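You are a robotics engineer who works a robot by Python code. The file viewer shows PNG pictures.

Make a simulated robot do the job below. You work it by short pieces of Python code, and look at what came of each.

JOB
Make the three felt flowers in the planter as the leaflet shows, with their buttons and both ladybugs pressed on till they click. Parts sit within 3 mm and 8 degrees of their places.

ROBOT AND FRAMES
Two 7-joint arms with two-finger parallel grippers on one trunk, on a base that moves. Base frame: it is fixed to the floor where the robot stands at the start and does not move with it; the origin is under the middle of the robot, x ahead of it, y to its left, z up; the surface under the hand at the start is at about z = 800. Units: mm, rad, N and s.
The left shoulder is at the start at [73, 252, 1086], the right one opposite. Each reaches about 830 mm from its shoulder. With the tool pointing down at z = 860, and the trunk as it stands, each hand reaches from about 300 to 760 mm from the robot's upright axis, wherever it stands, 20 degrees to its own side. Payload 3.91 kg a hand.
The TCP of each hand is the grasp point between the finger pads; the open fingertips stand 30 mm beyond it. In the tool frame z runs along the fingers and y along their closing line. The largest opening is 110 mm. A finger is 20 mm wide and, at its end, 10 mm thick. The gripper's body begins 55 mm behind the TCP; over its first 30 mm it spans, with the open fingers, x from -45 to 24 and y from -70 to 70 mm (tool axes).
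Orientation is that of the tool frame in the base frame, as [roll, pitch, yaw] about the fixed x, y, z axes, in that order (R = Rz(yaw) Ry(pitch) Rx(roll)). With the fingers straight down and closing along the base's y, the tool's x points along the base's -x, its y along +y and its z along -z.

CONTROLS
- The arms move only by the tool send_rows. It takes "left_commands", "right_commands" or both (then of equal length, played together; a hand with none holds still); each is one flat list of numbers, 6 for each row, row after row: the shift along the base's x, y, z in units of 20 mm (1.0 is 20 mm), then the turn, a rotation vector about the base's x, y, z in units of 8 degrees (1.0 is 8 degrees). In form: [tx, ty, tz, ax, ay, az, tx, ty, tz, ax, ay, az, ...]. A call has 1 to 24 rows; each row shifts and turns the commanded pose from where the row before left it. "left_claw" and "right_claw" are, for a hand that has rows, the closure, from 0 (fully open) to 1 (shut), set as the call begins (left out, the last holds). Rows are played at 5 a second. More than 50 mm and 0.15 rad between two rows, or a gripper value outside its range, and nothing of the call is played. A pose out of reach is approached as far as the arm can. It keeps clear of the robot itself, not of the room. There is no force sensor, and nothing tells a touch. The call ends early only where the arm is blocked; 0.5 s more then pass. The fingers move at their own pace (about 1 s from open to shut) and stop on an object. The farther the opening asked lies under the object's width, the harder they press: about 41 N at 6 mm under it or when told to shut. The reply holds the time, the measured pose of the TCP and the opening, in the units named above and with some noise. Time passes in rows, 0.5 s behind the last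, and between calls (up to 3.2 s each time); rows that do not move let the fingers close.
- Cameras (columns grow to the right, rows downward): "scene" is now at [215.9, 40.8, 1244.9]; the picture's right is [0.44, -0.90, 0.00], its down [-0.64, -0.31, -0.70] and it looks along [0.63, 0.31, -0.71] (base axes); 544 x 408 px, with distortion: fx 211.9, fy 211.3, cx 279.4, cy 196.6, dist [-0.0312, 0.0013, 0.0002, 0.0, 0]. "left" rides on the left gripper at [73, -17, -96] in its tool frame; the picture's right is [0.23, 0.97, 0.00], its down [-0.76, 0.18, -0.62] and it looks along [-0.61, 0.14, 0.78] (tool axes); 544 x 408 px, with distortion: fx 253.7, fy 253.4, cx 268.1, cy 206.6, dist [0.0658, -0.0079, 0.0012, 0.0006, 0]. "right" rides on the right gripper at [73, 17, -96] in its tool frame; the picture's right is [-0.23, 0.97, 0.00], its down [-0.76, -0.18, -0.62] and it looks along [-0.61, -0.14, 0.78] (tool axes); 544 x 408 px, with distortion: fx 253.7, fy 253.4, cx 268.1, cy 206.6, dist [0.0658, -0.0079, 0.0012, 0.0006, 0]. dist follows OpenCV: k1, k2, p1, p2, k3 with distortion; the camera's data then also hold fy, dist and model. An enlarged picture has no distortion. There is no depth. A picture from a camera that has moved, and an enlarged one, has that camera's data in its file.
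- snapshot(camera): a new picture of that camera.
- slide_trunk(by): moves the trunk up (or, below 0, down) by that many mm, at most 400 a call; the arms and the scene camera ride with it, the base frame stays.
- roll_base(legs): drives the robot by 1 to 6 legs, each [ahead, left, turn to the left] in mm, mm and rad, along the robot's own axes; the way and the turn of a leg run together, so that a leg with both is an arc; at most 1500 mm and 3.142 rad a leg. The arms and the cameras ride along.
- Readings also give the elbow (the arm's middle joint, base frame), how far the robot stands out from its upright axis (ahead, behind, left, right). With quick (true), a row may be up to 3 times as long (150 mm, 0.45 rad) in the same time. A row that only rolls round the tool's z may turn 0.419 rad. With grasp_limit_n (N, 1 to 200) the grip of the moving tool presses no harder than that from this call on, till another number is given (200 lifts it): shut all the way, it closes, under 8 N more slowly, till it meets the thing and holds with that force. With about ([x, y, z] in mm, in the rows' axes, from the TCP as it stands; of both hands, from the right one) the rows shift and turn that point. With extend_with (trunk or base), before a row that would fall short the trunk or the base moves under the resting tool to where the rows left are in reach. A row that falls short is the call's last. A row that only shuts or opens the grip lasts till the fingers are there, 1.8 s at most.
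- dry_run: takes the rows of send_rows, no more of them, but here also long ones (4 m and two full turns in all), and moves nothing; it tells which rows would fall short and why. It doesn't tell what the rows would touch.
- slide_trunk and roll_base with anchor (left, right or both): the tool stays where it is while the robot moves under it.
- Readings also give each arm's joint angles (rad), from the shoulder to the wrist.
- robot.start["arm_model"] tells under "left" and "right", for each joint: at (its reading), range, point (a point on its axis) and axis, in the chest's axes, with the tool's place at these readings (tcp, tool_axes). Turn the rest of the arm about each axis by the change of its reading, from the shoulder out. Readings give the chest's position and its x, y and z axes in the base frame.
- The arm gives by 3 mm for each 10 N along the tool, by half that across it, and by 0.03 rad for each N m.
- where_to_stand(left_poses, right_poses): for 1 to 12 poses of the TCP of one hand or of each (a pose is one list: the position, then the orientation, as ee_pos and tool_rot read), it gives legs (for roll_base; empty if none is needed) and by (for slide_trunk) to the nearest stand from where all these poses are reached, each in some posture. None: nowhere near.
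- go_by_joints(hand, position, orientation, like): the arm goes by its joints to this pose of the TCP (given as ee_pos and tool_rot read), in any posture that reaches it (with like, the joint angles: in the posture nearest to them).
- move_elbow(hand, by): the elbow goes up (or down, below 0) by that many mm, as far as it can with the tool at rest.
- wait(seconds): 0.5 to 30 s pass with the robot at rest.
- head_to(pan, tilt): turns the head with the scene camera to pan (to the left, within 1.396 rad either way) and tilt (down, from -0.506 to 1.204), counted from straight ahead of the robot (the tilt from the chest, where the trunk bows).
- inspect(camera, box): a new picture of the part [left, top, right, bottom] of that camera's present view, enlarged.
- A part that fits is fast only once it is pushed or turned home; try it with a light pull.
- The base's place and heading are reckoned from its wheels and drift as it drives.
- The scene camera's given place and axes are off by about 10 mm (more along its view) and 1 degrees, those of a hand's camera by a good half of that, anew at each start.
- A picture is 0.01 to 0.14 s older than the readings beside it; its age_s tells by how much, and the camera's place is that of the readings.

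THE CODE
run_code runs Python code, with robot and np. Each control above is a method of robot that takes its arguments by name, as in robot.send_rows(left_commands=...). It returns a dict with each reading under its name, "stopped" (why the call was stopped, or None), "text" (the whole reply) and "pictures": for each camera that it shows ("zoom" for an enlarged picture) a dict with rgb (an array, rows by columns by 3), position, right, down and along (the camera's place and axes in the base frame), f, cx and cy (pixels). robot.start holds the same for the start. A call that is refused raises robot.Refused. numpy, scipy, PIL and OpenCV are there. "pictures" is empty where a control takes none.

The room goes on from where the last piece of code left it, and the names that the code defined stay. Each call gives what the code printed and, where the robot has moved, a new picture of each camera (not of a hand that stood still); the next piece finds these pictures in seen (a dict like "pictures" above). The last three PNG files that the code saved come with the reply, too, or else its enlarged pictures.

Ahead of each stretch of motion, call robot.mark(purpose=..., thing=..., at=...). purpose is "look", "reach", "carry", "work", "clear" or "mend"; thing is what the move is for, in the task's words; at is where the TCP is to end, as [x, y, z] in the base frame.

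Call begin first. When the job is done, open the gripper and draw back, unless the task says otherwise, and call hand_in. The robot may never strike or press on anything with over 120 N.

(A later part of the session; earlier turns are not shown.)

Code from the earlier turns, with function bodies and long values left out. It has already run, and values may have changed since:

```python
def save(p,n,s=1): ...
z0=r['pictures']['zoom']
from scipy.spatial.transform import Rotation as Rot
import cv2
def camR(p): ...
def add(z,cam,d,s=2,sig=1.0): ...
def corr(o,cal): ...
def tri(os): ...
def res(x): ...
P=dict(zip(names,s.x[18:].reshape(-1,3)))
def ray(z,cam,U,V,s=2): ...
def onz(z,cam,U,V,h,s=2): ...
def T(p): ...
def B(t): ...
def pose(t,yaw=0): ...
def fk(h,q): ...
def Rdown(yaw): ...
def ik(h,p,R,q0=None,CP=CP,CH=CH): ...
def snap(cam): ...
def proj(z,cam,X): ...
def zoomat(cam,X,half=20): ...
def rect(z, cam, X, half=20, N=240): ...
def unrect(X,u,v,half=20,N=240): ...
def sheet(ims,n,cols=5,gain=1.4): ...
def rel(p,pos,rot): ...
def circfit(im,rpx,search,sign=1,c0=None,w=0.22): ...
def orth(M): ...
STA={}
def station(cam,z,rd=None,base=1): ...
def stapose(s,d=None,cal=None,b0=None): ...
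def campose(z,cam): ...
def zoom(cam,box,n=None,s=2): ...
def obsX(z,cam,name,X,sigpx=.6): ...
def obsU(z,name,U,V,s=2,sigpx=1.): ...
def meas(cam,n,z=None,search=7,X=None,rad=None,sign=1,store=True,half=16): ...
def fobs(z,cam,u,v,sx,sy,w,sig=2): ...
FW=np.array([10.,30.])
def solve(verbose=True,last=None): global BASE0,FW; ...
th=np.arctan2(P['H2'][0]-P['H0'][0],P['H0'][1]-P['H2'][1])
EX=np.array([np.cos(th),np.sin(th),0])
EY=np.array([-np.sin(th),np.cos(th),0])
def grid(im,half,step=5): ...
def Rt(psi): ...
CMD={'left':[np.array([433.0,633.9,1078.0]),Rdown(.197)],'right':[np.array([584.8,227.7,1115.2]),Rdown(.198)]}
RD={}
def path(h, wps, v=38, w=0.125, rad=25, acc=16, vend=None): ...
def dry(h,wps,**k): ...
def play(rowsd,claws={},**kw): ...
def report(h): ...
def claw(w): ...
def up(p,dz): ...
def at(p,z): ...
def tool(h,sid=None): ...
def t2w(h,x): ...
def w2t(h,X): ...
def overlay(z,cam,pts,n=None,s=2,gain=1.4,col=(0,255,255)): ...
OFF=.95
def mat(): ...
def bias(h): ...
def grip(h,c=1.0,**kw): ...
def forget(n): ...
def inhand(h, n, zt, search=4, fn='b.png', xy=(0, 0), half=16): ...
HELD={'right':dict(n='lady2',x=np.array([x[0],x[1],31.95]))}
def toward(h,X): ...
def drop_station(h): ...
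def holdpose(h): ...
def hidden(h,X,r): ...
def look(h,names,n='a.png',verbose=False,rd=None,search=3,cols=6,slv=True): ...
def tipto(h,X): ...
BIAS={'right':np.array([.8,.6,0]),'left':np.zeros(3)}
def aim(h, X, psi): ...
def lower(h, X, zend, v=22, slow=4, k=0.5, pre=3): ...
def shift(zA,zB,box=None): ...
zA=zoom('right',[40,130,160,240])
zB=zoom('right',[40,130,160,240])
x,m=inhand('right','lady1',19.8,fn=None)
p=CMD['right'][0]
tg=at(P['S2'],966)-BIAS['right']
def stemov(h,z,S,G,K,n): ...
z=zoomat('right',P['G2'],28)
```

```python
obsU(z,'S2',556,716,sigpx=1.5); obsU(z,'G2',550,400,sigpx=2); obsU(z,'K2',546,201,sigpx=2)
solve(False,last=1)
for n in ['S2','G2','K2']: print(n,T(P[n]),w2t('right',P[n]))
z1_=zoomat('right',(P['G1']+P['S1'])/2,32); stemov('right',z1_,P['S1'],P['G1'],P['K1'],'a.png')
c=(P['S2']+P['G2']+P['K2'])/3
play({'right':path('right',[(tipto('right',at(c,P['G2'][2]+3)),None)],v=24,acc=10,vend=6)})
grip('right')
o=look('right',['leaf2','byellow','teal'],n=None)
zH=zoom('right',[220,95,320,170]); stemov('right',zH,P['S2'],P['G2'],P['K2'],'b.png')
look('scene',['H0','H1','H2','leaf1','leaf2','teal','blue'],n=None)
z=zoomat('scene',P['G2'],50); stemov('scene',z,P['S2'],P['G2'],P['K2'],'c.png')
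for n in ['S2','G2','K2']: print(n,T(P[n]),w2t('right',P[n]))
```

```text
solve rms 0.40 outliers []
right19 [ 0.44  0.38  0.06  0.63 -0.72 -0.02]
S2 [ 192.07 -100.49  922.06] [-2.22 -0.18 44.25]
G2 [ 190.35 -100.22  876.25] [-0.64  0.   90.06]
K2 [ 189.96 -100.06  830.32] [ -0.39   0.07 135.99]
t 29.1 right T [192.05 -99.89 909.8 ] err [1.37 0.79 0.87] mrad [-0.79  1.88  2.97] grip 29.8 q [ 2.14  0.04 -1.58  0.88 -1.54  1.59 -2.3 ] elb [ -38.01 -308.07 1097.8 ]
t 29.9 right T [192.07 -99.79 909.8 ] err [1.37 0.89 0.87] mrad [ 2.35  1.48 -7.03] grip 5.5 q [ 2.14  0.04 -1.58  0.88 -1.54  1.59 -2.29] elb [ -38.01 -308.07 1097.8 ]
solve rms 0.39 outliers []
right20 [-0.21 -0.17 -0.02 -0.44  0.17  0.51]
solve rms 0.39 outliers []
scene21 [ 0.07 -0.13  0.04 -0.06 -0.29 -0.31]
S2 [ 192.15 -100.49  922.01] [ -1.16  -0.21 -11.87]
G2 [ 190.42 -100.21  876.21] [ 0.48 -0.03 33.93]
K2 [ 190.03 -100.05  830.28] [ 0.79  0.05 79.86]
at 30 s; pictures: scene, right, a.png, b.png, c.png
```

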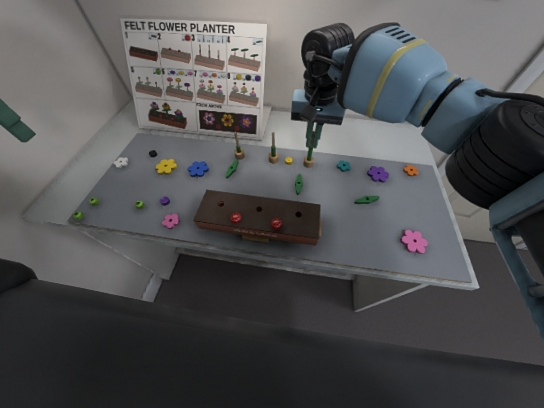

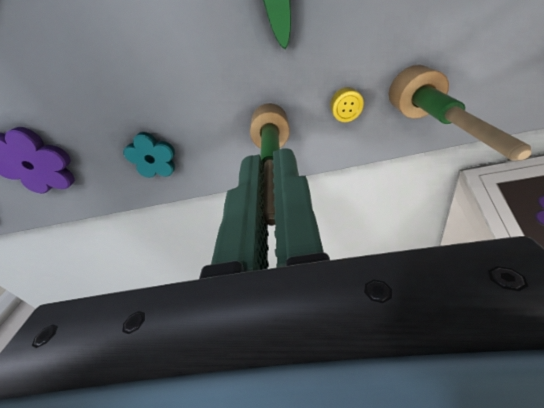

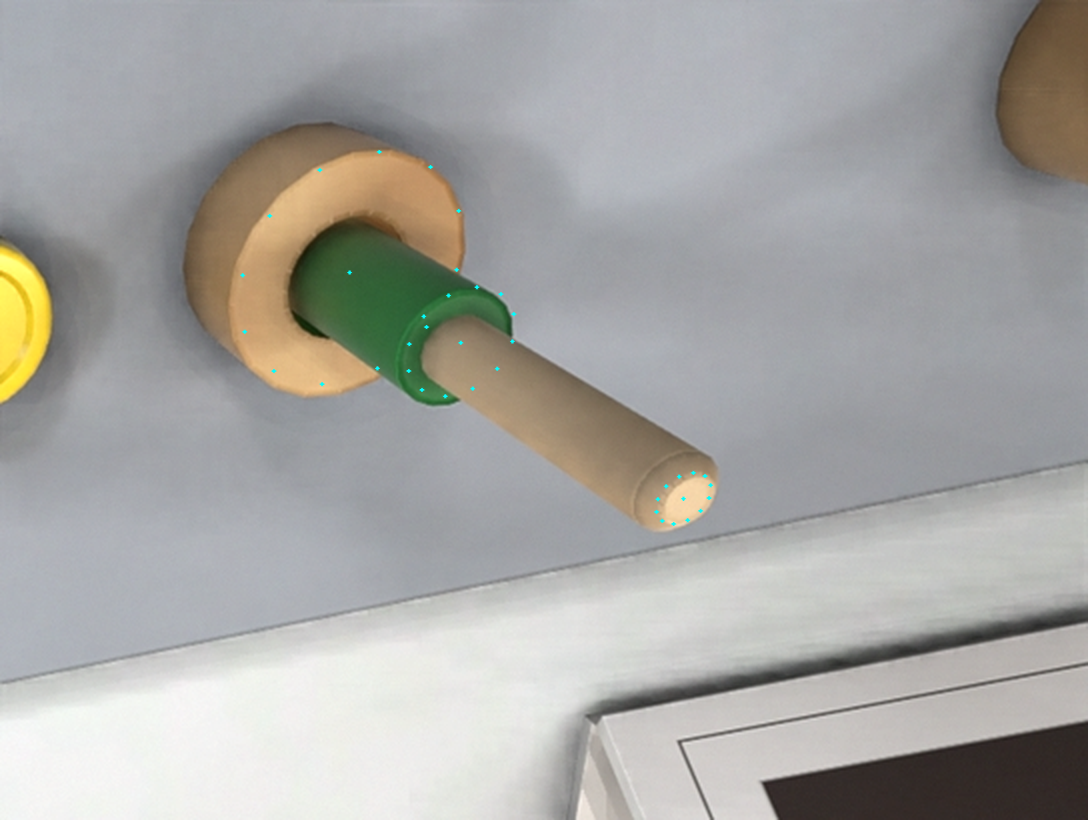

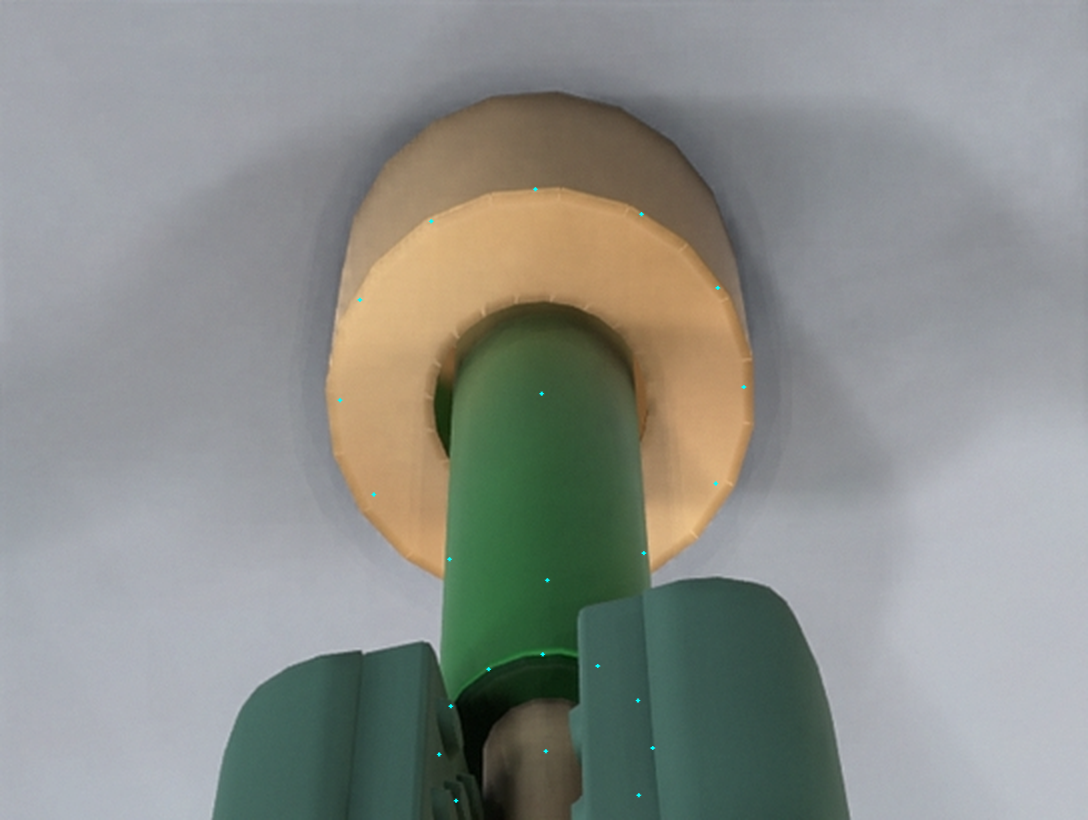

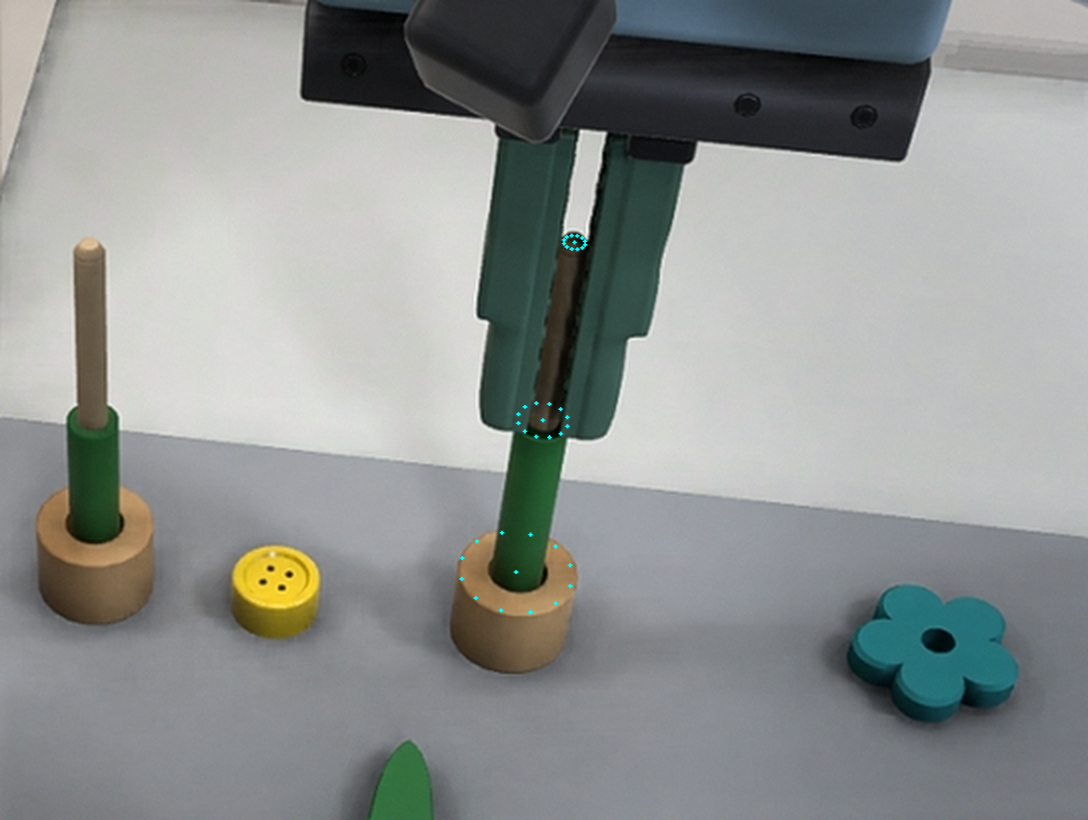

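```python
obsU(z1_,'S1',686,500,sigpx=1.5); obsU(z1_,'G1',456,348,sigpx=2); obsU(z1_,'K1',347,273,sigpx=2)
HELD['right']=dict(n='S2',x=np.array([.8,0,101.5]),r=6)
forget('S2');forget('G2')
robot.mark(purpose='carry',thing='long stem',at=[float(v) for v in at(P['H1'],928)])
tg=aim('right',up(P['H1'],22),0); p=CMD['right'][0]
play({'right':path('right',[(up(p,66),None),(up(tg,6)+EX*30-EY*12,None),(tg,None)],v=36,rad=30,acc=9,vend=9)})
o=look('right',['lady1','lady2','H0','H2','leaf2'],n=None)
look('scene',['H0','H1','H2','leaf1','leaf2','teal','blue','pinks','lady1','lady2'],n=None)
def cylpts(h,bot,top,r=5.9):
    return [t2w(h,np.array(c)+r*np.array([np.cos(a),np.sin(a),0])) for c in (bot,top) for a in np.arange(16)*np.pi/8]
pts=cylpts('right',[.8,0,101.5],[.6,0,34.5])
zH=zoom('right',[225,85,315,153]); overlay(zH,'right',pts+[P['H1']+7.25*np.array([np.cos(a),np.sin(a),0]) for a in np.arange(16)*np.pi/8],'a.png')
zS=zoomat('scene',t2w('right',[0,0,90]),25); overlay(zS,'scene',pts,'b.png')
print(w2t('right',P['H1']),bias('right'))
```

```text
t 32.8 right T [  1.72   0.84 972.4 ] err [1.54 1.6  0.61] mrad [ 2.35  1.48 -7.03] grip 5.5 q [ 2.26  0.02 -1.51  1.54 -1.42  1.63 -1.6 ] elb [ -39.65 -304.08 1137.1 ]
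solve rms 0.39 outliers []
right22 [-0.    0.08  0.05 -0.06 -0.07  0.92]
solve rms 0.38 outliers []
scene23 [ 0.1  -0.18 -0.08  0.09 -0.06 -0.15]
[  1.13  -1.14 123.27] [ 1.17  1.52 -0.19]
at 33 s; pictures: scene, right, a.png, b.png
```

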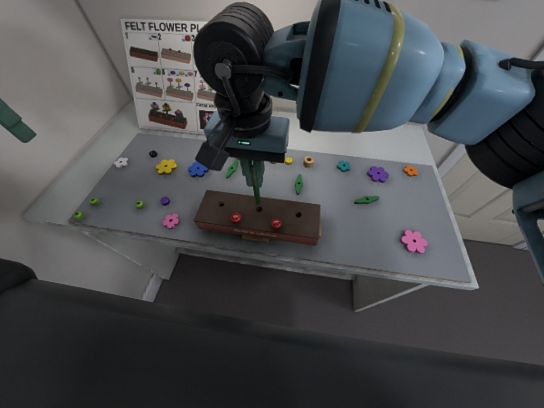

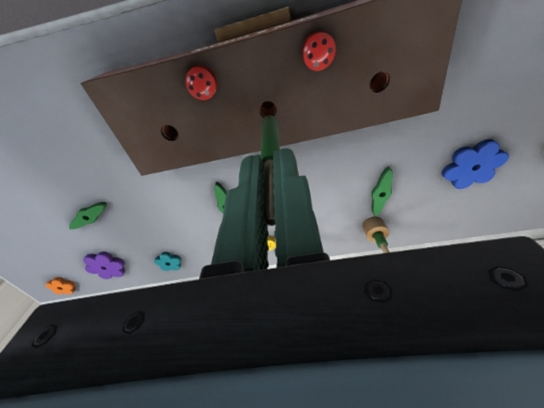

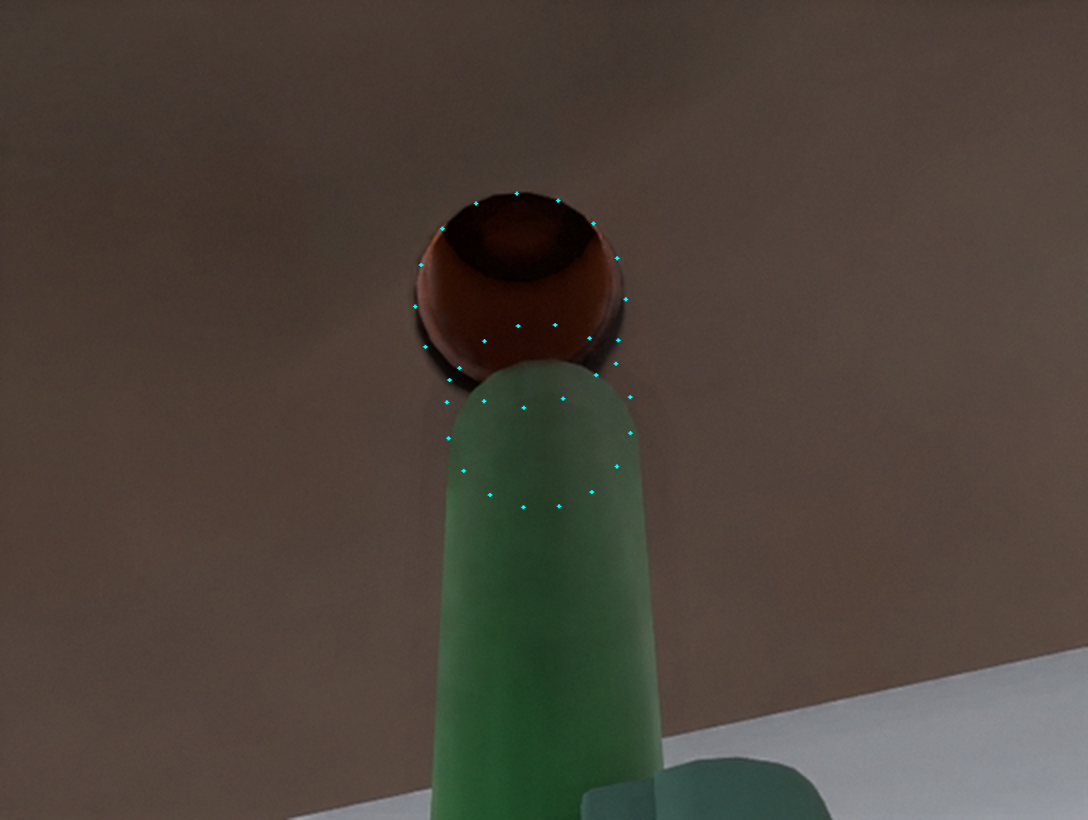

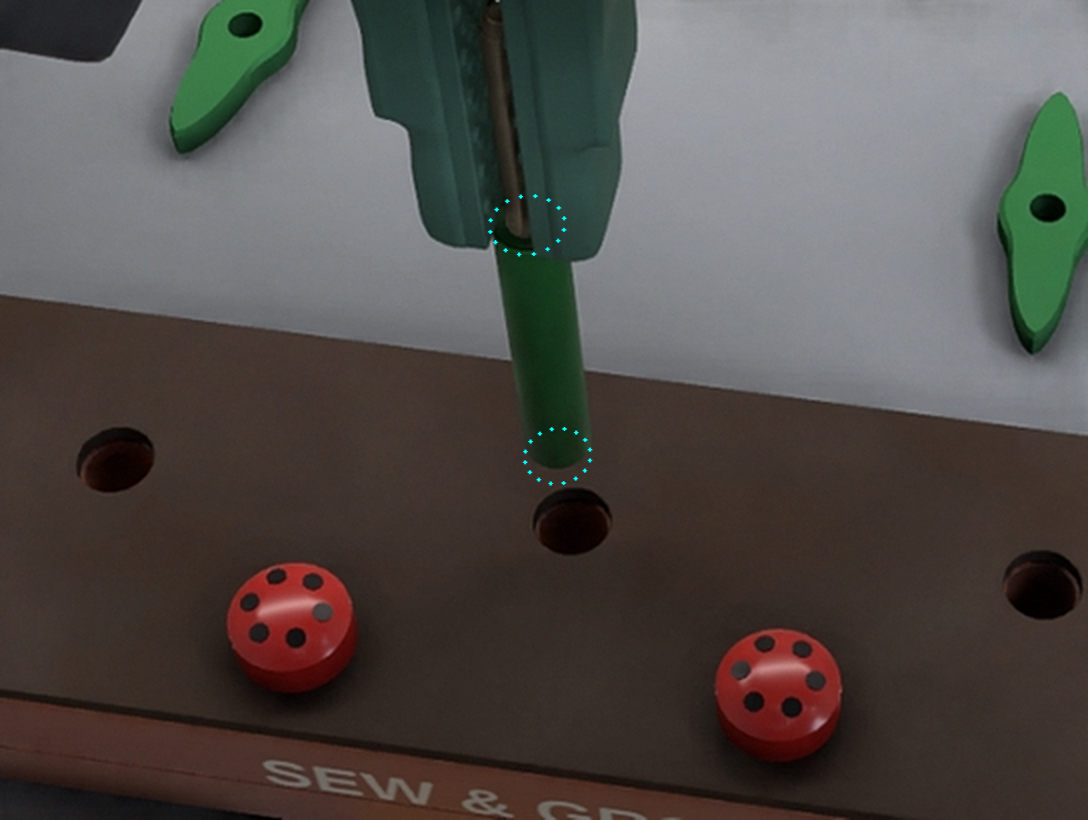

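```python
HELD['right']['x']=np.array([.6,.2,97.5])
robot.mark(purpose='carry',thing='long stem',at=[float(v) for v in at(P['H1'],921)])
play({'right':lower('right',P['H1'],P['H1'][2]-26,slow=6,k=.7)})
o=look('right',['lady1','lady2','H0','H2','leaf2','leaf1'],n=None)
print(T(t2w('right',HELD['right']['x']))-T(P['H1']),bias('right'))
pts=cylpts('right',[.8,0,95.5],[.6,0,34.5])
zH=zoom('right',[220,95,320,170]); overlay(zH,'right',pts,'a.png')
```

```text
t 34.6 right T [ -0.77  -0.25 925.  ] err [-0.45  1.08  5.04] mrad [ 6.87  4.42 -5.04] grip 5.5 q [ 2.19  0.03 -1.57  1.58 -1.49  1.57 -1.59] elb [ -35.55 -309.44 1111.7 ]
solve rms 0.38 outliers []
right24 [ 0.3  -0.46  0.14 -0.6  -0.86 -0.7 ]
[ -0.63  -0.13 -21.07] [0.41 0.76 4.82]
at 35 s; pictures: scene, right, a.png
```

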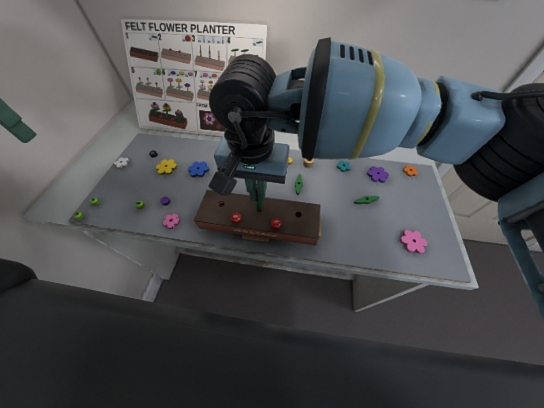

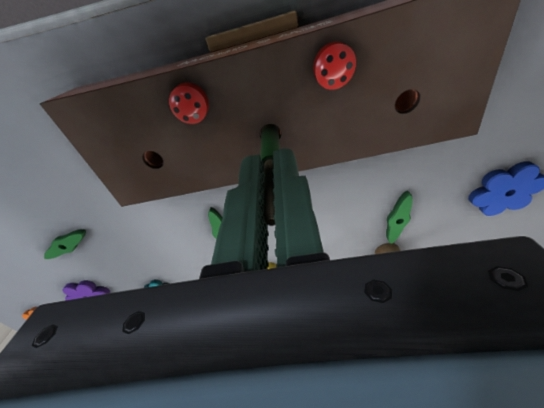

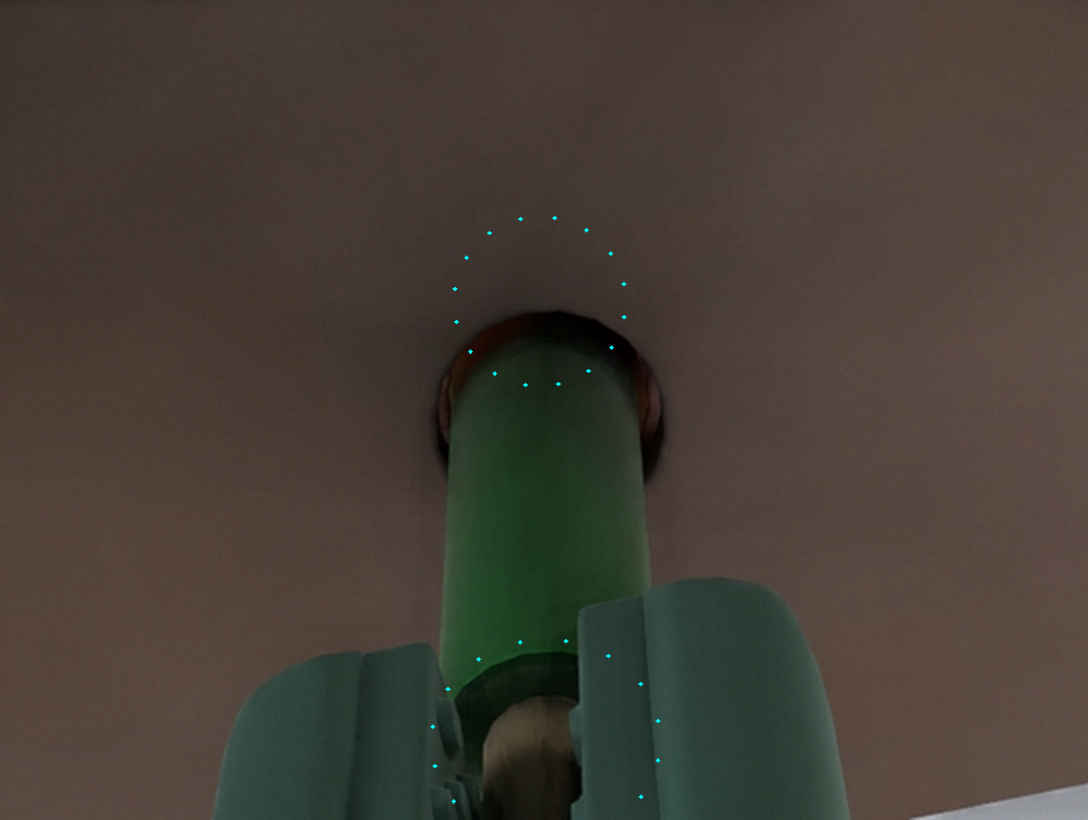

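```python
print('shoulder',T(t2w('right',[0,0,33.9])))
robot.mark(purpose='clear',thing='long stem',at=[float(v) for v in up(CMD['right'][0],70)])
play({'right':path('right',[(up(CMD['right'][0],4.6),None)],v=5)})
grip('right',claw(32)); HELD.pop('right')
p=CMD['right'][0]; tg=B((85,-320,955))
robot.mark(purpose='reach',thing='leaf',at=[float(v) for v in tg])
play({'right':path('right',[(up(p,80),None),(tg,Rt(-69))],v=42,rad=22)})
o=look('right',['leaf3','leaf2','teal','purple','pinkl','orange','H2'],n='a.png')
look('scene',['H0','H2','leaf1','leaf2','blue','pinks','lady1','lady2','yellow'],n=None)
zL=zoom('scene',[110,10,290,145],'b.png')
zS=zoomat('scene',up(P['H1'],50),45); save(zS,'c.png',2)
```

```text
shoulder [  0.04  -0.76 890.87]
t 35.2 right T [ -0.54  -0.34 925.1 ] err [-0.25  1.08  0.54] mrad [ 4.91  4.02 -6.04] grip 5.5 q [ 2.19  0.03 -1.57  1.58 -1.49  1.57 -1.59] elb [ -35.52 -309.49 1111.7 ]
t 36.0 right T [ -0.34  -0.38 924.9 ] err [-0.05  1.08  0.34] mrad [-4.3   3.23 -6.03] grip 31.7 q [ 2.19  0.03 -1.57  1.57 -1.49  1.57 -1.59] elb [ -35.53 -307.03 1113.8 ]
t 39.3 right T [  85.88 -319.52  954.4 ] err [ 0.77  0.65 -0.6 ] mrad [3.06 2.64 2.06] grip 31.7 q [ 2.25  0.81 -1.58  1.74 -1.46  1.64 -1.  ] elb [-122.84 -549.   1120.5 ]
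solve rms 0.38 outliers []
right25 [-0.1   0.27  0.06  0.17 -0.31 -0.18]
solve rms 0.37 outliers []
scene26 [ 0.07 -0.14  0.05  0.03 -0.11 -0.05]
at 39 s; pictures: scene, right, a.png, b.png, c.png
```

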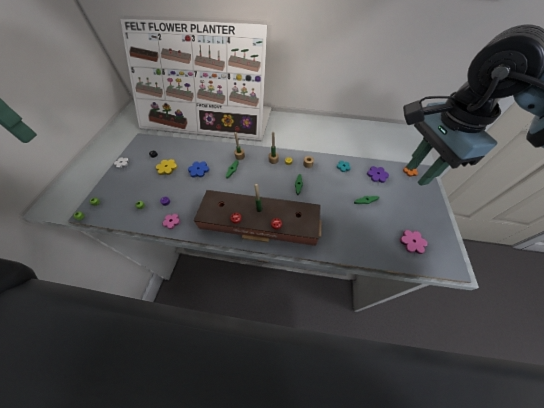

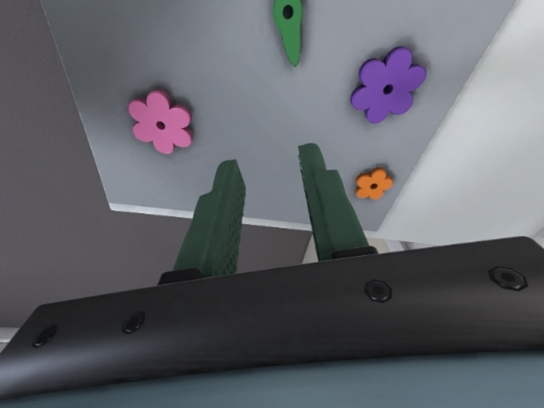

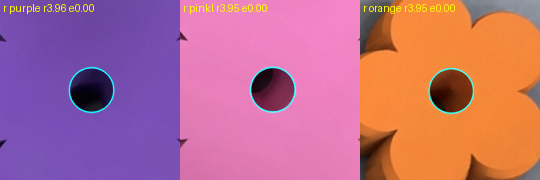

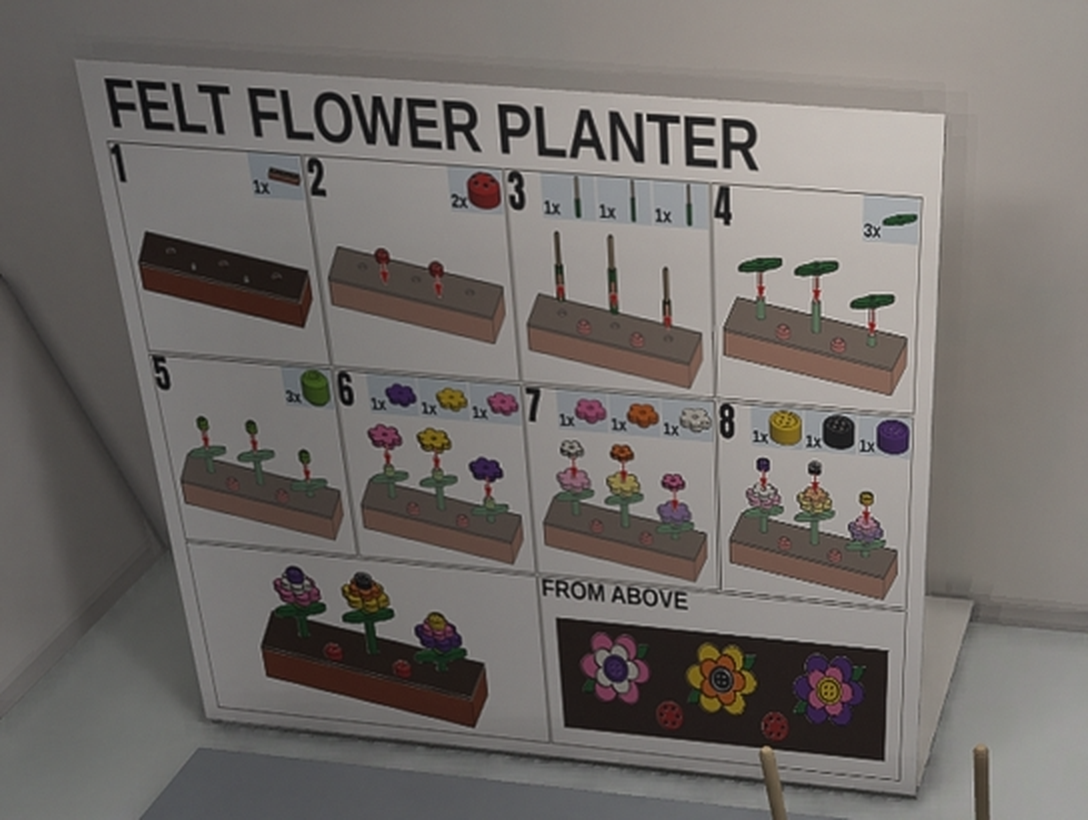

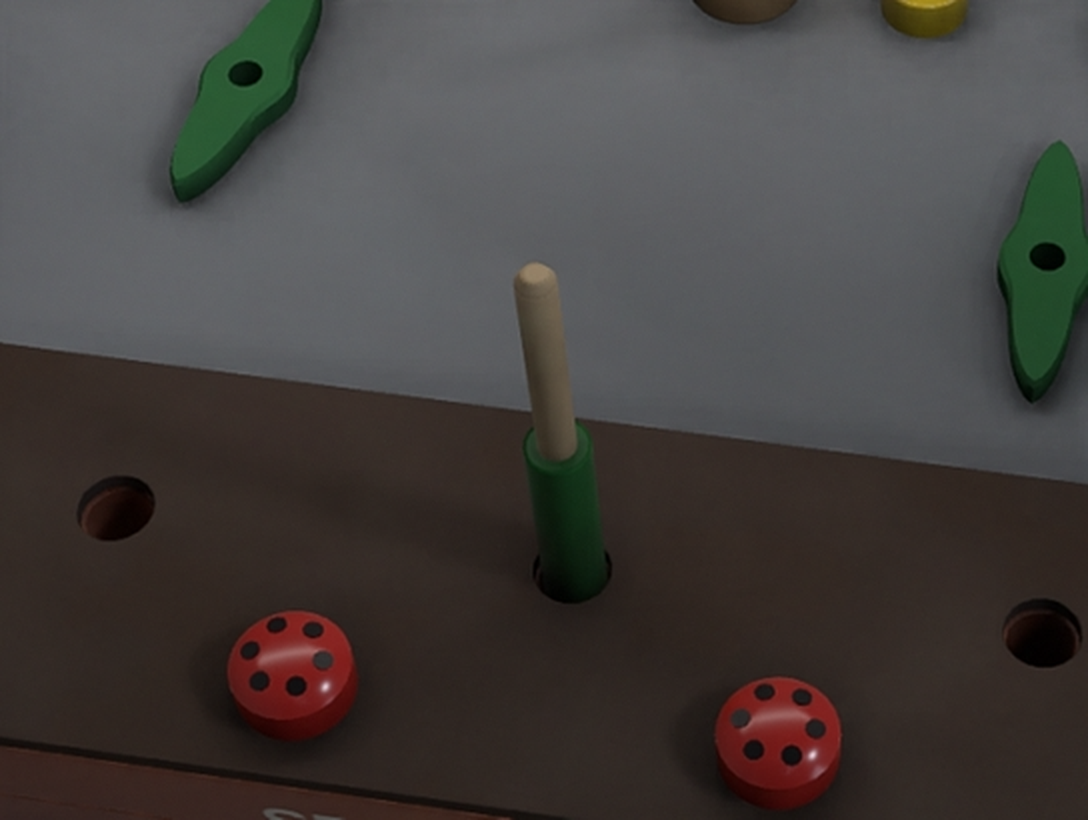

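```python
def tri2(L):
    A=np.zeros((3,3));b=np.zeros(3)
    for z,U,V in L:
        c,R=stapose(STA[z['sid']]); d=R@np.array([((U+.5)/2-.5-z['cx'])/z['f'],((V+.5)/2-.5-z['cy'])/z['f'],1]); d/=np.linalg.norm(d); M=np.eye(3)-np.outer(d,d); A+=M;b+=M@c
    return np.linalg.solve(A,b)
z0['sid']='scene0'
for a,b in [((76,59),(121,37)),((945,114),(975,106)),((205,716),(132,693)),((918,792),(895,808))]: print(T(tri2([(zL,*a),(z0,*b)])))
CHn=np.array(RD['chest axes']).T; CPn=np.array(RD['chest position']); print(T(CPn),RD['left_joint angles'])
q0=np.array(RD['left_joint angles'])
tgL=at(P['K0'],985)-EX*20
for guess in ([2.2,.3,-1.55,1.2,1.6,-1.6,.9],):
    q1,e,el=ik('left',tgL,Rt(0),q0=guess,CP=CPn,CH=CHn); print(q1,e,T(el))
    for t in np.linspace(0,1,11):
        a,b,el=fk('left',q0+t*(q1-q0)); print(round(t,1),T(CHn@a+CPn),Rot.from_euler('z',-th).apply((CHn@b)[:,2]),T(CHn@el+CPn))
```

```text
[ 442.75  485.21 1060.45]
[ 421.8    51.45 1066.2 ]
[290.84 488.16 792.72]
[274.29  50.89 807.19]
[-385.65  -75.76 1095.7 ] [0.433, 1.868, 0.443, 1.869, 1.96, -1.785, 0.424]
[ 2.25  0.46 -1.53  1.26  1.66 -1.71  0.81] 0.00023993997555793724 [ -60.5   298.25 1130.45]
0.0 [ -46.7   393.44 1078.58] [ 0. -0. -1.] [-329.64  490.63 1191.75]
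0.1 [ -48.06  423.97 1047.76] [ 0.03 -0.13 -0.99] [-343.59  503.77 1146.69]
0.2 [ -39.39  434.05 1009.24] [ 0.04 -0.26 -0.96] [-340.85  508.92 1099.81]
0.3 [-19.23 422.93 970.53] [ 0.04 -0.37 -0.93] [-321.8   505.87 1056.9 ]
0.4 [ 10.33 392.37 938.65] [ 0.01 -0.46 -0.89] [-288.75  494.73 1023.27]
0.5 [ 44.74 346.45 918.32] [-0.03 -0.5  -0.86] [-245.67  475.94 1003.12]
0.6 [ 78.85 290.98 911.15] [-0.08 -0.5  -0.86] [-197.64  450.18  999.02]
0.7 [108.78 232.64 916.06] [-0.12 -0.44 -0.89] [-150.23  418.39 1011.66]
0.8 [133.14 177.92 930.74] [-0.13 -0.34 -0.93] [-108.77  381.68 1039.86]
0.9 [153.03 132.17 953.55] [-0.09 -0.19 -0.98] [ -77.78  341.24 1080.8 ]
1.0 [170.7   98.73 985.06] [-0. -0. -1.] [ -60.5   298.25 1130.45]
at 39 s; pictures: none, as the robot has not moved
```

```python
robot.mark(purpose='reach',thing='short stem',at=[float(v) for v in at(P['K0'],878)])
tgL=at(P['K0'],980)-EX*10
r=robot.go_by_joints(hand='left',position=[float(v) for v in tgL],orientation=[float(np.pi),0.0,float(th-np.pi)],like=[float(v) for v in q1]); RD.clear(); RD.update(r); print(r['stopped'])
CMD['left']=[tgL.copy(),Rt(0)]; report('left')
o=look('left',['leaf1','byellow','blue','yellow','leaf2','teal','H0'],verbose=True)
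z=zoomat('left',P['G0'],28); stemov('left',z,P['S0'],P['G0'],P['K0'],'b.png'); print(bias('left'))
```

```text
None
t 43.8 left T [181.34  98.21 979.6 ] err [ 0.74 -0.38 -0.4 ] mrad [ 1.37  1.29 -3.03] grip 109.9 q [ 2.19  0.43 -1.45  1.2   1.59 -1.74  0.77] elb [ -58.29  286.32 1117.3 ]
solve rms 0.37 outliers []
scene [ 12.56  -5.8  -25.11] [-1.08  0.38 -0.27] sd [0.55 0.69 0.56] [0.07 0.05 0.05]
left [-0.61  0.43 -0.99] [-0.02  0.35 -0.22] sd [0.21 0.37 0.39] [0.1  0.06 0.05]
right [-1.42  0.94  5.5 ] [-0.2   0.17 -0.19] sd [0.15 0.3  0.37] [0.06 0.05 0.04]
base [3.01 1.22 1.18] finger [ 9.83 30.01] res [-0.59  0.53 -0.22  1.05  0.05  0.06  0.1  -0.94  0.45 -0.3   1.03 -1.82 -0.67 -0.07 -0.19  0.47  0.03 -0.23  0.37  0.43  0.01  0.01]
left27 [-0.3   0.13  0.88 -0.1   0.05  0.26]
[ 0.21  0.57 -0.53]
at 44 s; pictures: scene, left, a.png, b.png
```

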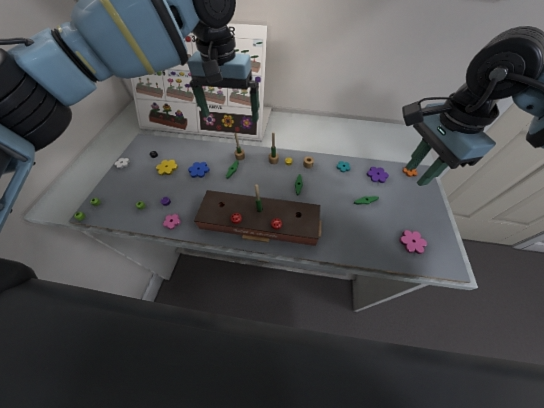

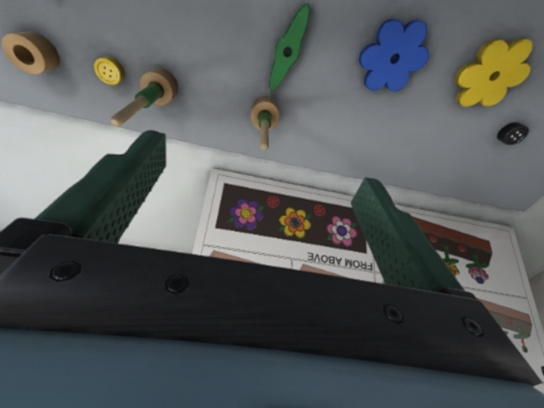

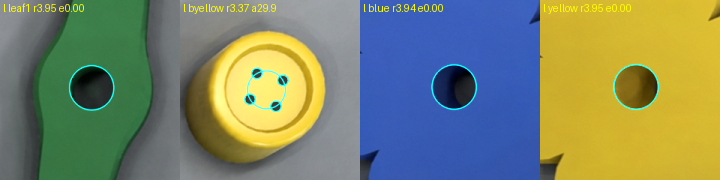

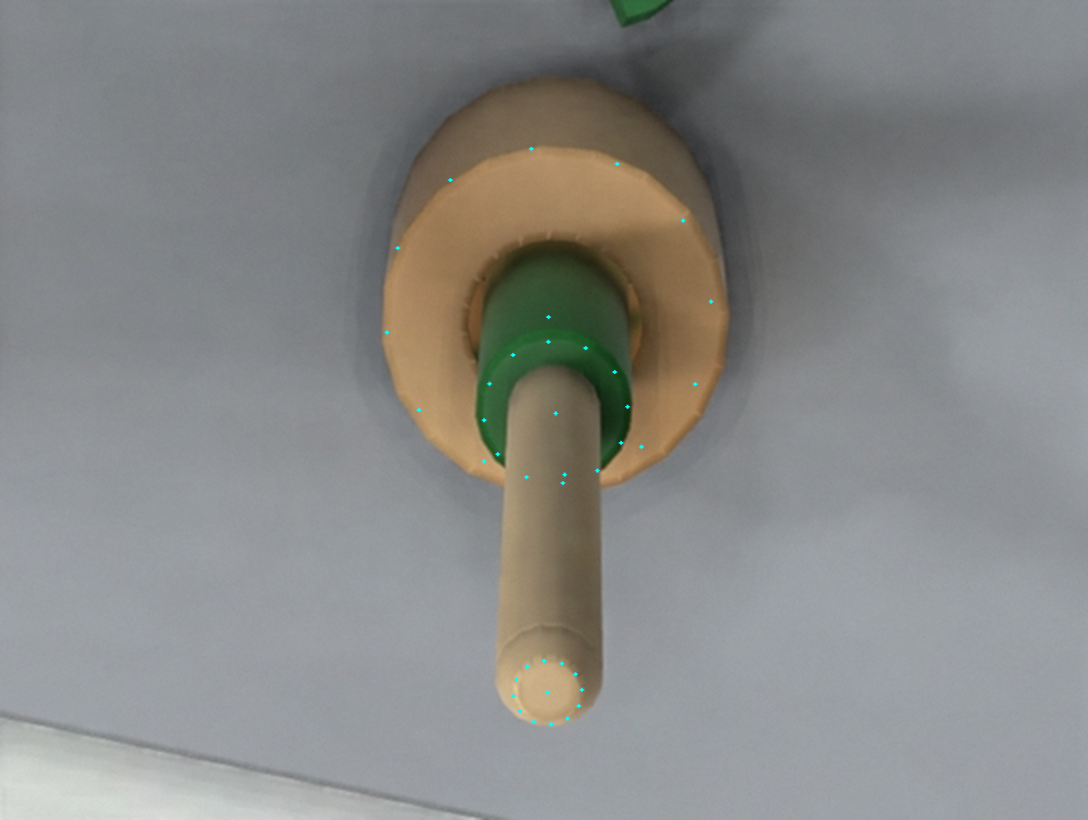

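```python
obsU(z,'S0',549,690,sigpx=1.5); obsU(z,'G0',554,405,sigpx=2); obsU(z,'K0',555,317,sigpx=2)
solve(False,last=1)
for n in ['S0','G0','K0','S1','G1','K1']: print(n,T(P[n]))
BIAS['left']=np.array([.2,.3,-.3])
g=tipto('left',at(P['K0'],P['G0'][2]+3.5))
play({'left':path('left',[(at(g,940),None),(g,None)],v=28,acc=10,vend=6,rad=15)},{'left':claw(28)})
look('left',['leaf1','byellow','blue'],n=None); print(w2t('left',P['G0']),w2t('left',P['K0']))
zf=zoom('left',[215,135,335,225]); w=28+2*OFF
overlay(zf,'left',t2w('left',[[sx*FW[0],sy*w/2,FW[1]] for sx in(1,-1) for sy in (1,-1)]),'a.png',gain=1.5)
grip('left')
look('left',['leaf1','byellow','blue'],n=None); print(w2t('left',P['G0']),w2t('left',P['K0']))
zH=zoom('left',[220,95,320,170]); stemov('left',zH,P['S0'],P['G0'],P['K0'],'b.png')
```

```text
solve rms 0.37 outliers []
left27 [-0.27  0.1   0.89 -0.07  0.09  0.25]
S0 [192.31  99.59 893.84]
G0 [191.71  99.49 845.95]
K0 [190.72  99.06 829.72]
S1 [191.61  -0.38 908.77]
G1 [191.26  -0.44 861.44]
K1 [190.71  -0.53 829.73]
t 45.5 left T [190.97  98.06 880.5 ] err [ 0.66 -0.4   0.53] mrad [ 0.58  0.12 -2.03] grip 27.6 q [ 2.05  0.43 -1.51  1.18  1.51 -1.58  0.75] elb [ -54.18  288.7  1067.3 ]
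solve rms 0.37 outliers []
left28 [ 0.15  0.66  0.41  0.6  -0.23  0.83]
[-0.69  0.65 34.08] [ 0.31  0.18 50.3 ]
t 46.3 left T [191.06  98.   880.4 ] err [ 0.76 -0.5   0.43] mrad [ 0.78 -0.86 -2.03] grip 5.6 q [ 2.05  0.42 -1.51  1.18  1.51 -1.58  0.75] elb [ -54.16  288.76 1067.3 ]
solve rms 0.37 outliers []
left29 [ 0.16  0.56  0.38  0.53 -0.22  0.62]
[-0.51  0.83 33.99] [ 0.5   0.36 50.2 ]
at 46 s; pictures: scene, left, a.png, b.png
```

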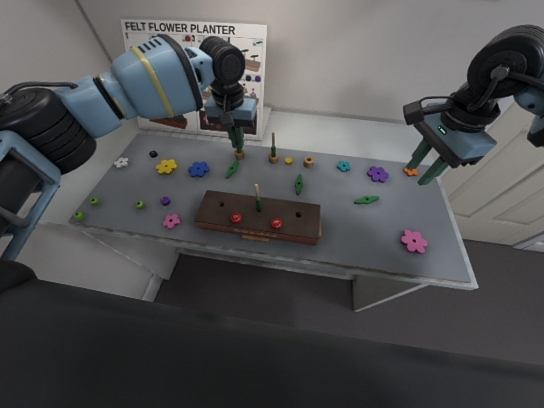

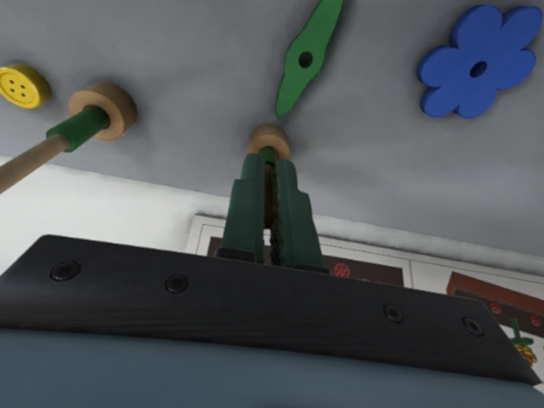

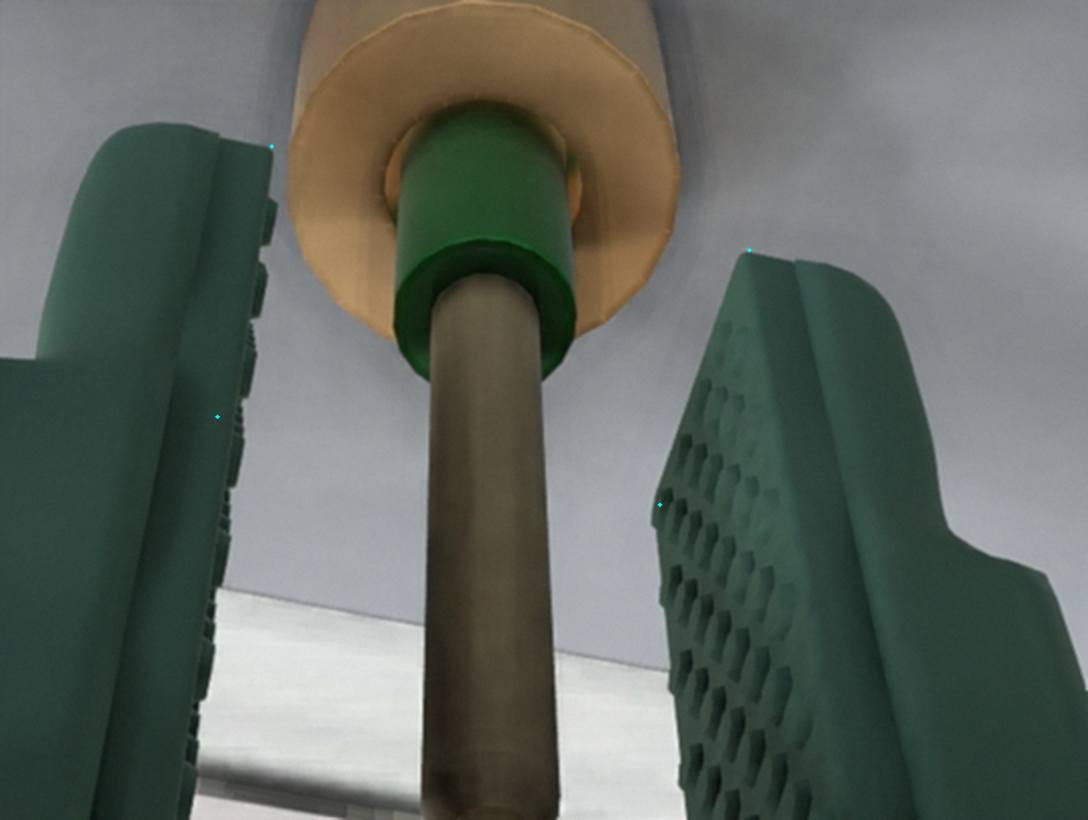

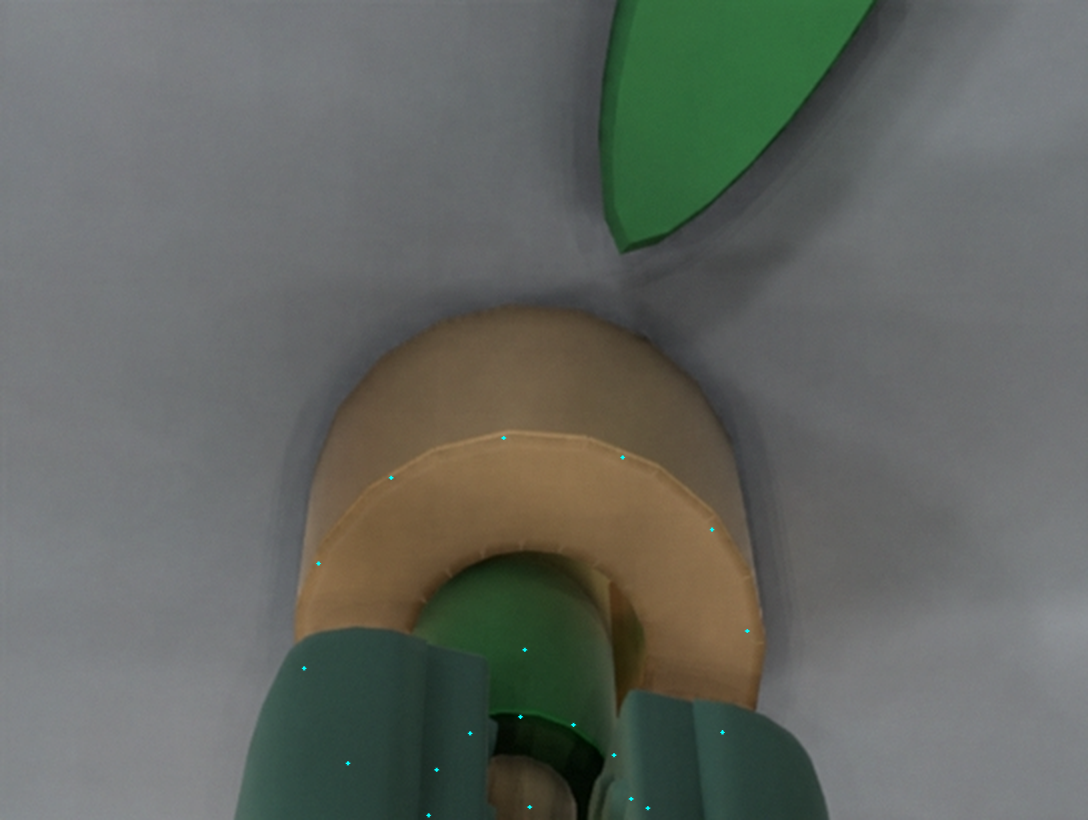

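```python
HELD['left']=dict(n='S0',x=np.array([0,0,67.2]),r=6)
forget('S0');forget('G0')
robot.mark(purpose='carry',thing='short stem',at=[float(v) for v in at(P['H2'],894)])
tg=aim('left',up(P['H2'],22),0); p=CMD['left'][0]
wp=[(up(p,62),None),(up(tg,6)+EX*35+EY*20,None),(tg,None)]
dry('left',wp+[(up(tg,-43),None)])
play({'left':path('left',wp,v=38,rad=28,acc=9,vend=9)})
o=look('left',['lady1','lady2','H0','H2','leaf2','leaf3','teal','byellow','purple'],n=None)
look('scene',['H0','H2','leaf1','blue','pinks','lady1','lady2','pinkl','yellow'],n=None)
pts=cylpts('left',[0,0,65.2],[0,0,34])
zH=zoom('left',[225,95,315,163]); overlay(zH,'left',pts+[P['H2']+7.25*np.array([np.cos(a),np.sin(a),0]) for a in np.arange(16)*np.pi/8],'a.png')
zS=zoomat('scene',t2w('left',[0,0,60]),25); overlay(zS,'scene',pts,'b.png')
print(w2t('left',P['H2']),bias('left'))
```

```text
12 every row is in reach
t 49.4 left T [ -1.08 -87.95 937.9 ] err [-0.7   0.24  0.18] mrad [ 0.58  0.12 -2.03] grip 5.6 q [ 2.14  0.21 -1.48  1.75  1.62 -1.67  1.55] elb [ -38.18  217.28 1096.7 ]
solve rms 0.36 outliers []
left30 [ 0.69  0.33 -0.27  0.47 -0.37 -0.02]
solve rms 0.36 outliers []
scene31 [ 0.04 -0.17 -0.04 -0.06 -0.23  0.15]
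[-0.23  0.01 88.75] [-0.08  0.16 -0.71]
at 49 s; pictures: scene, left, a.png, b.png
```

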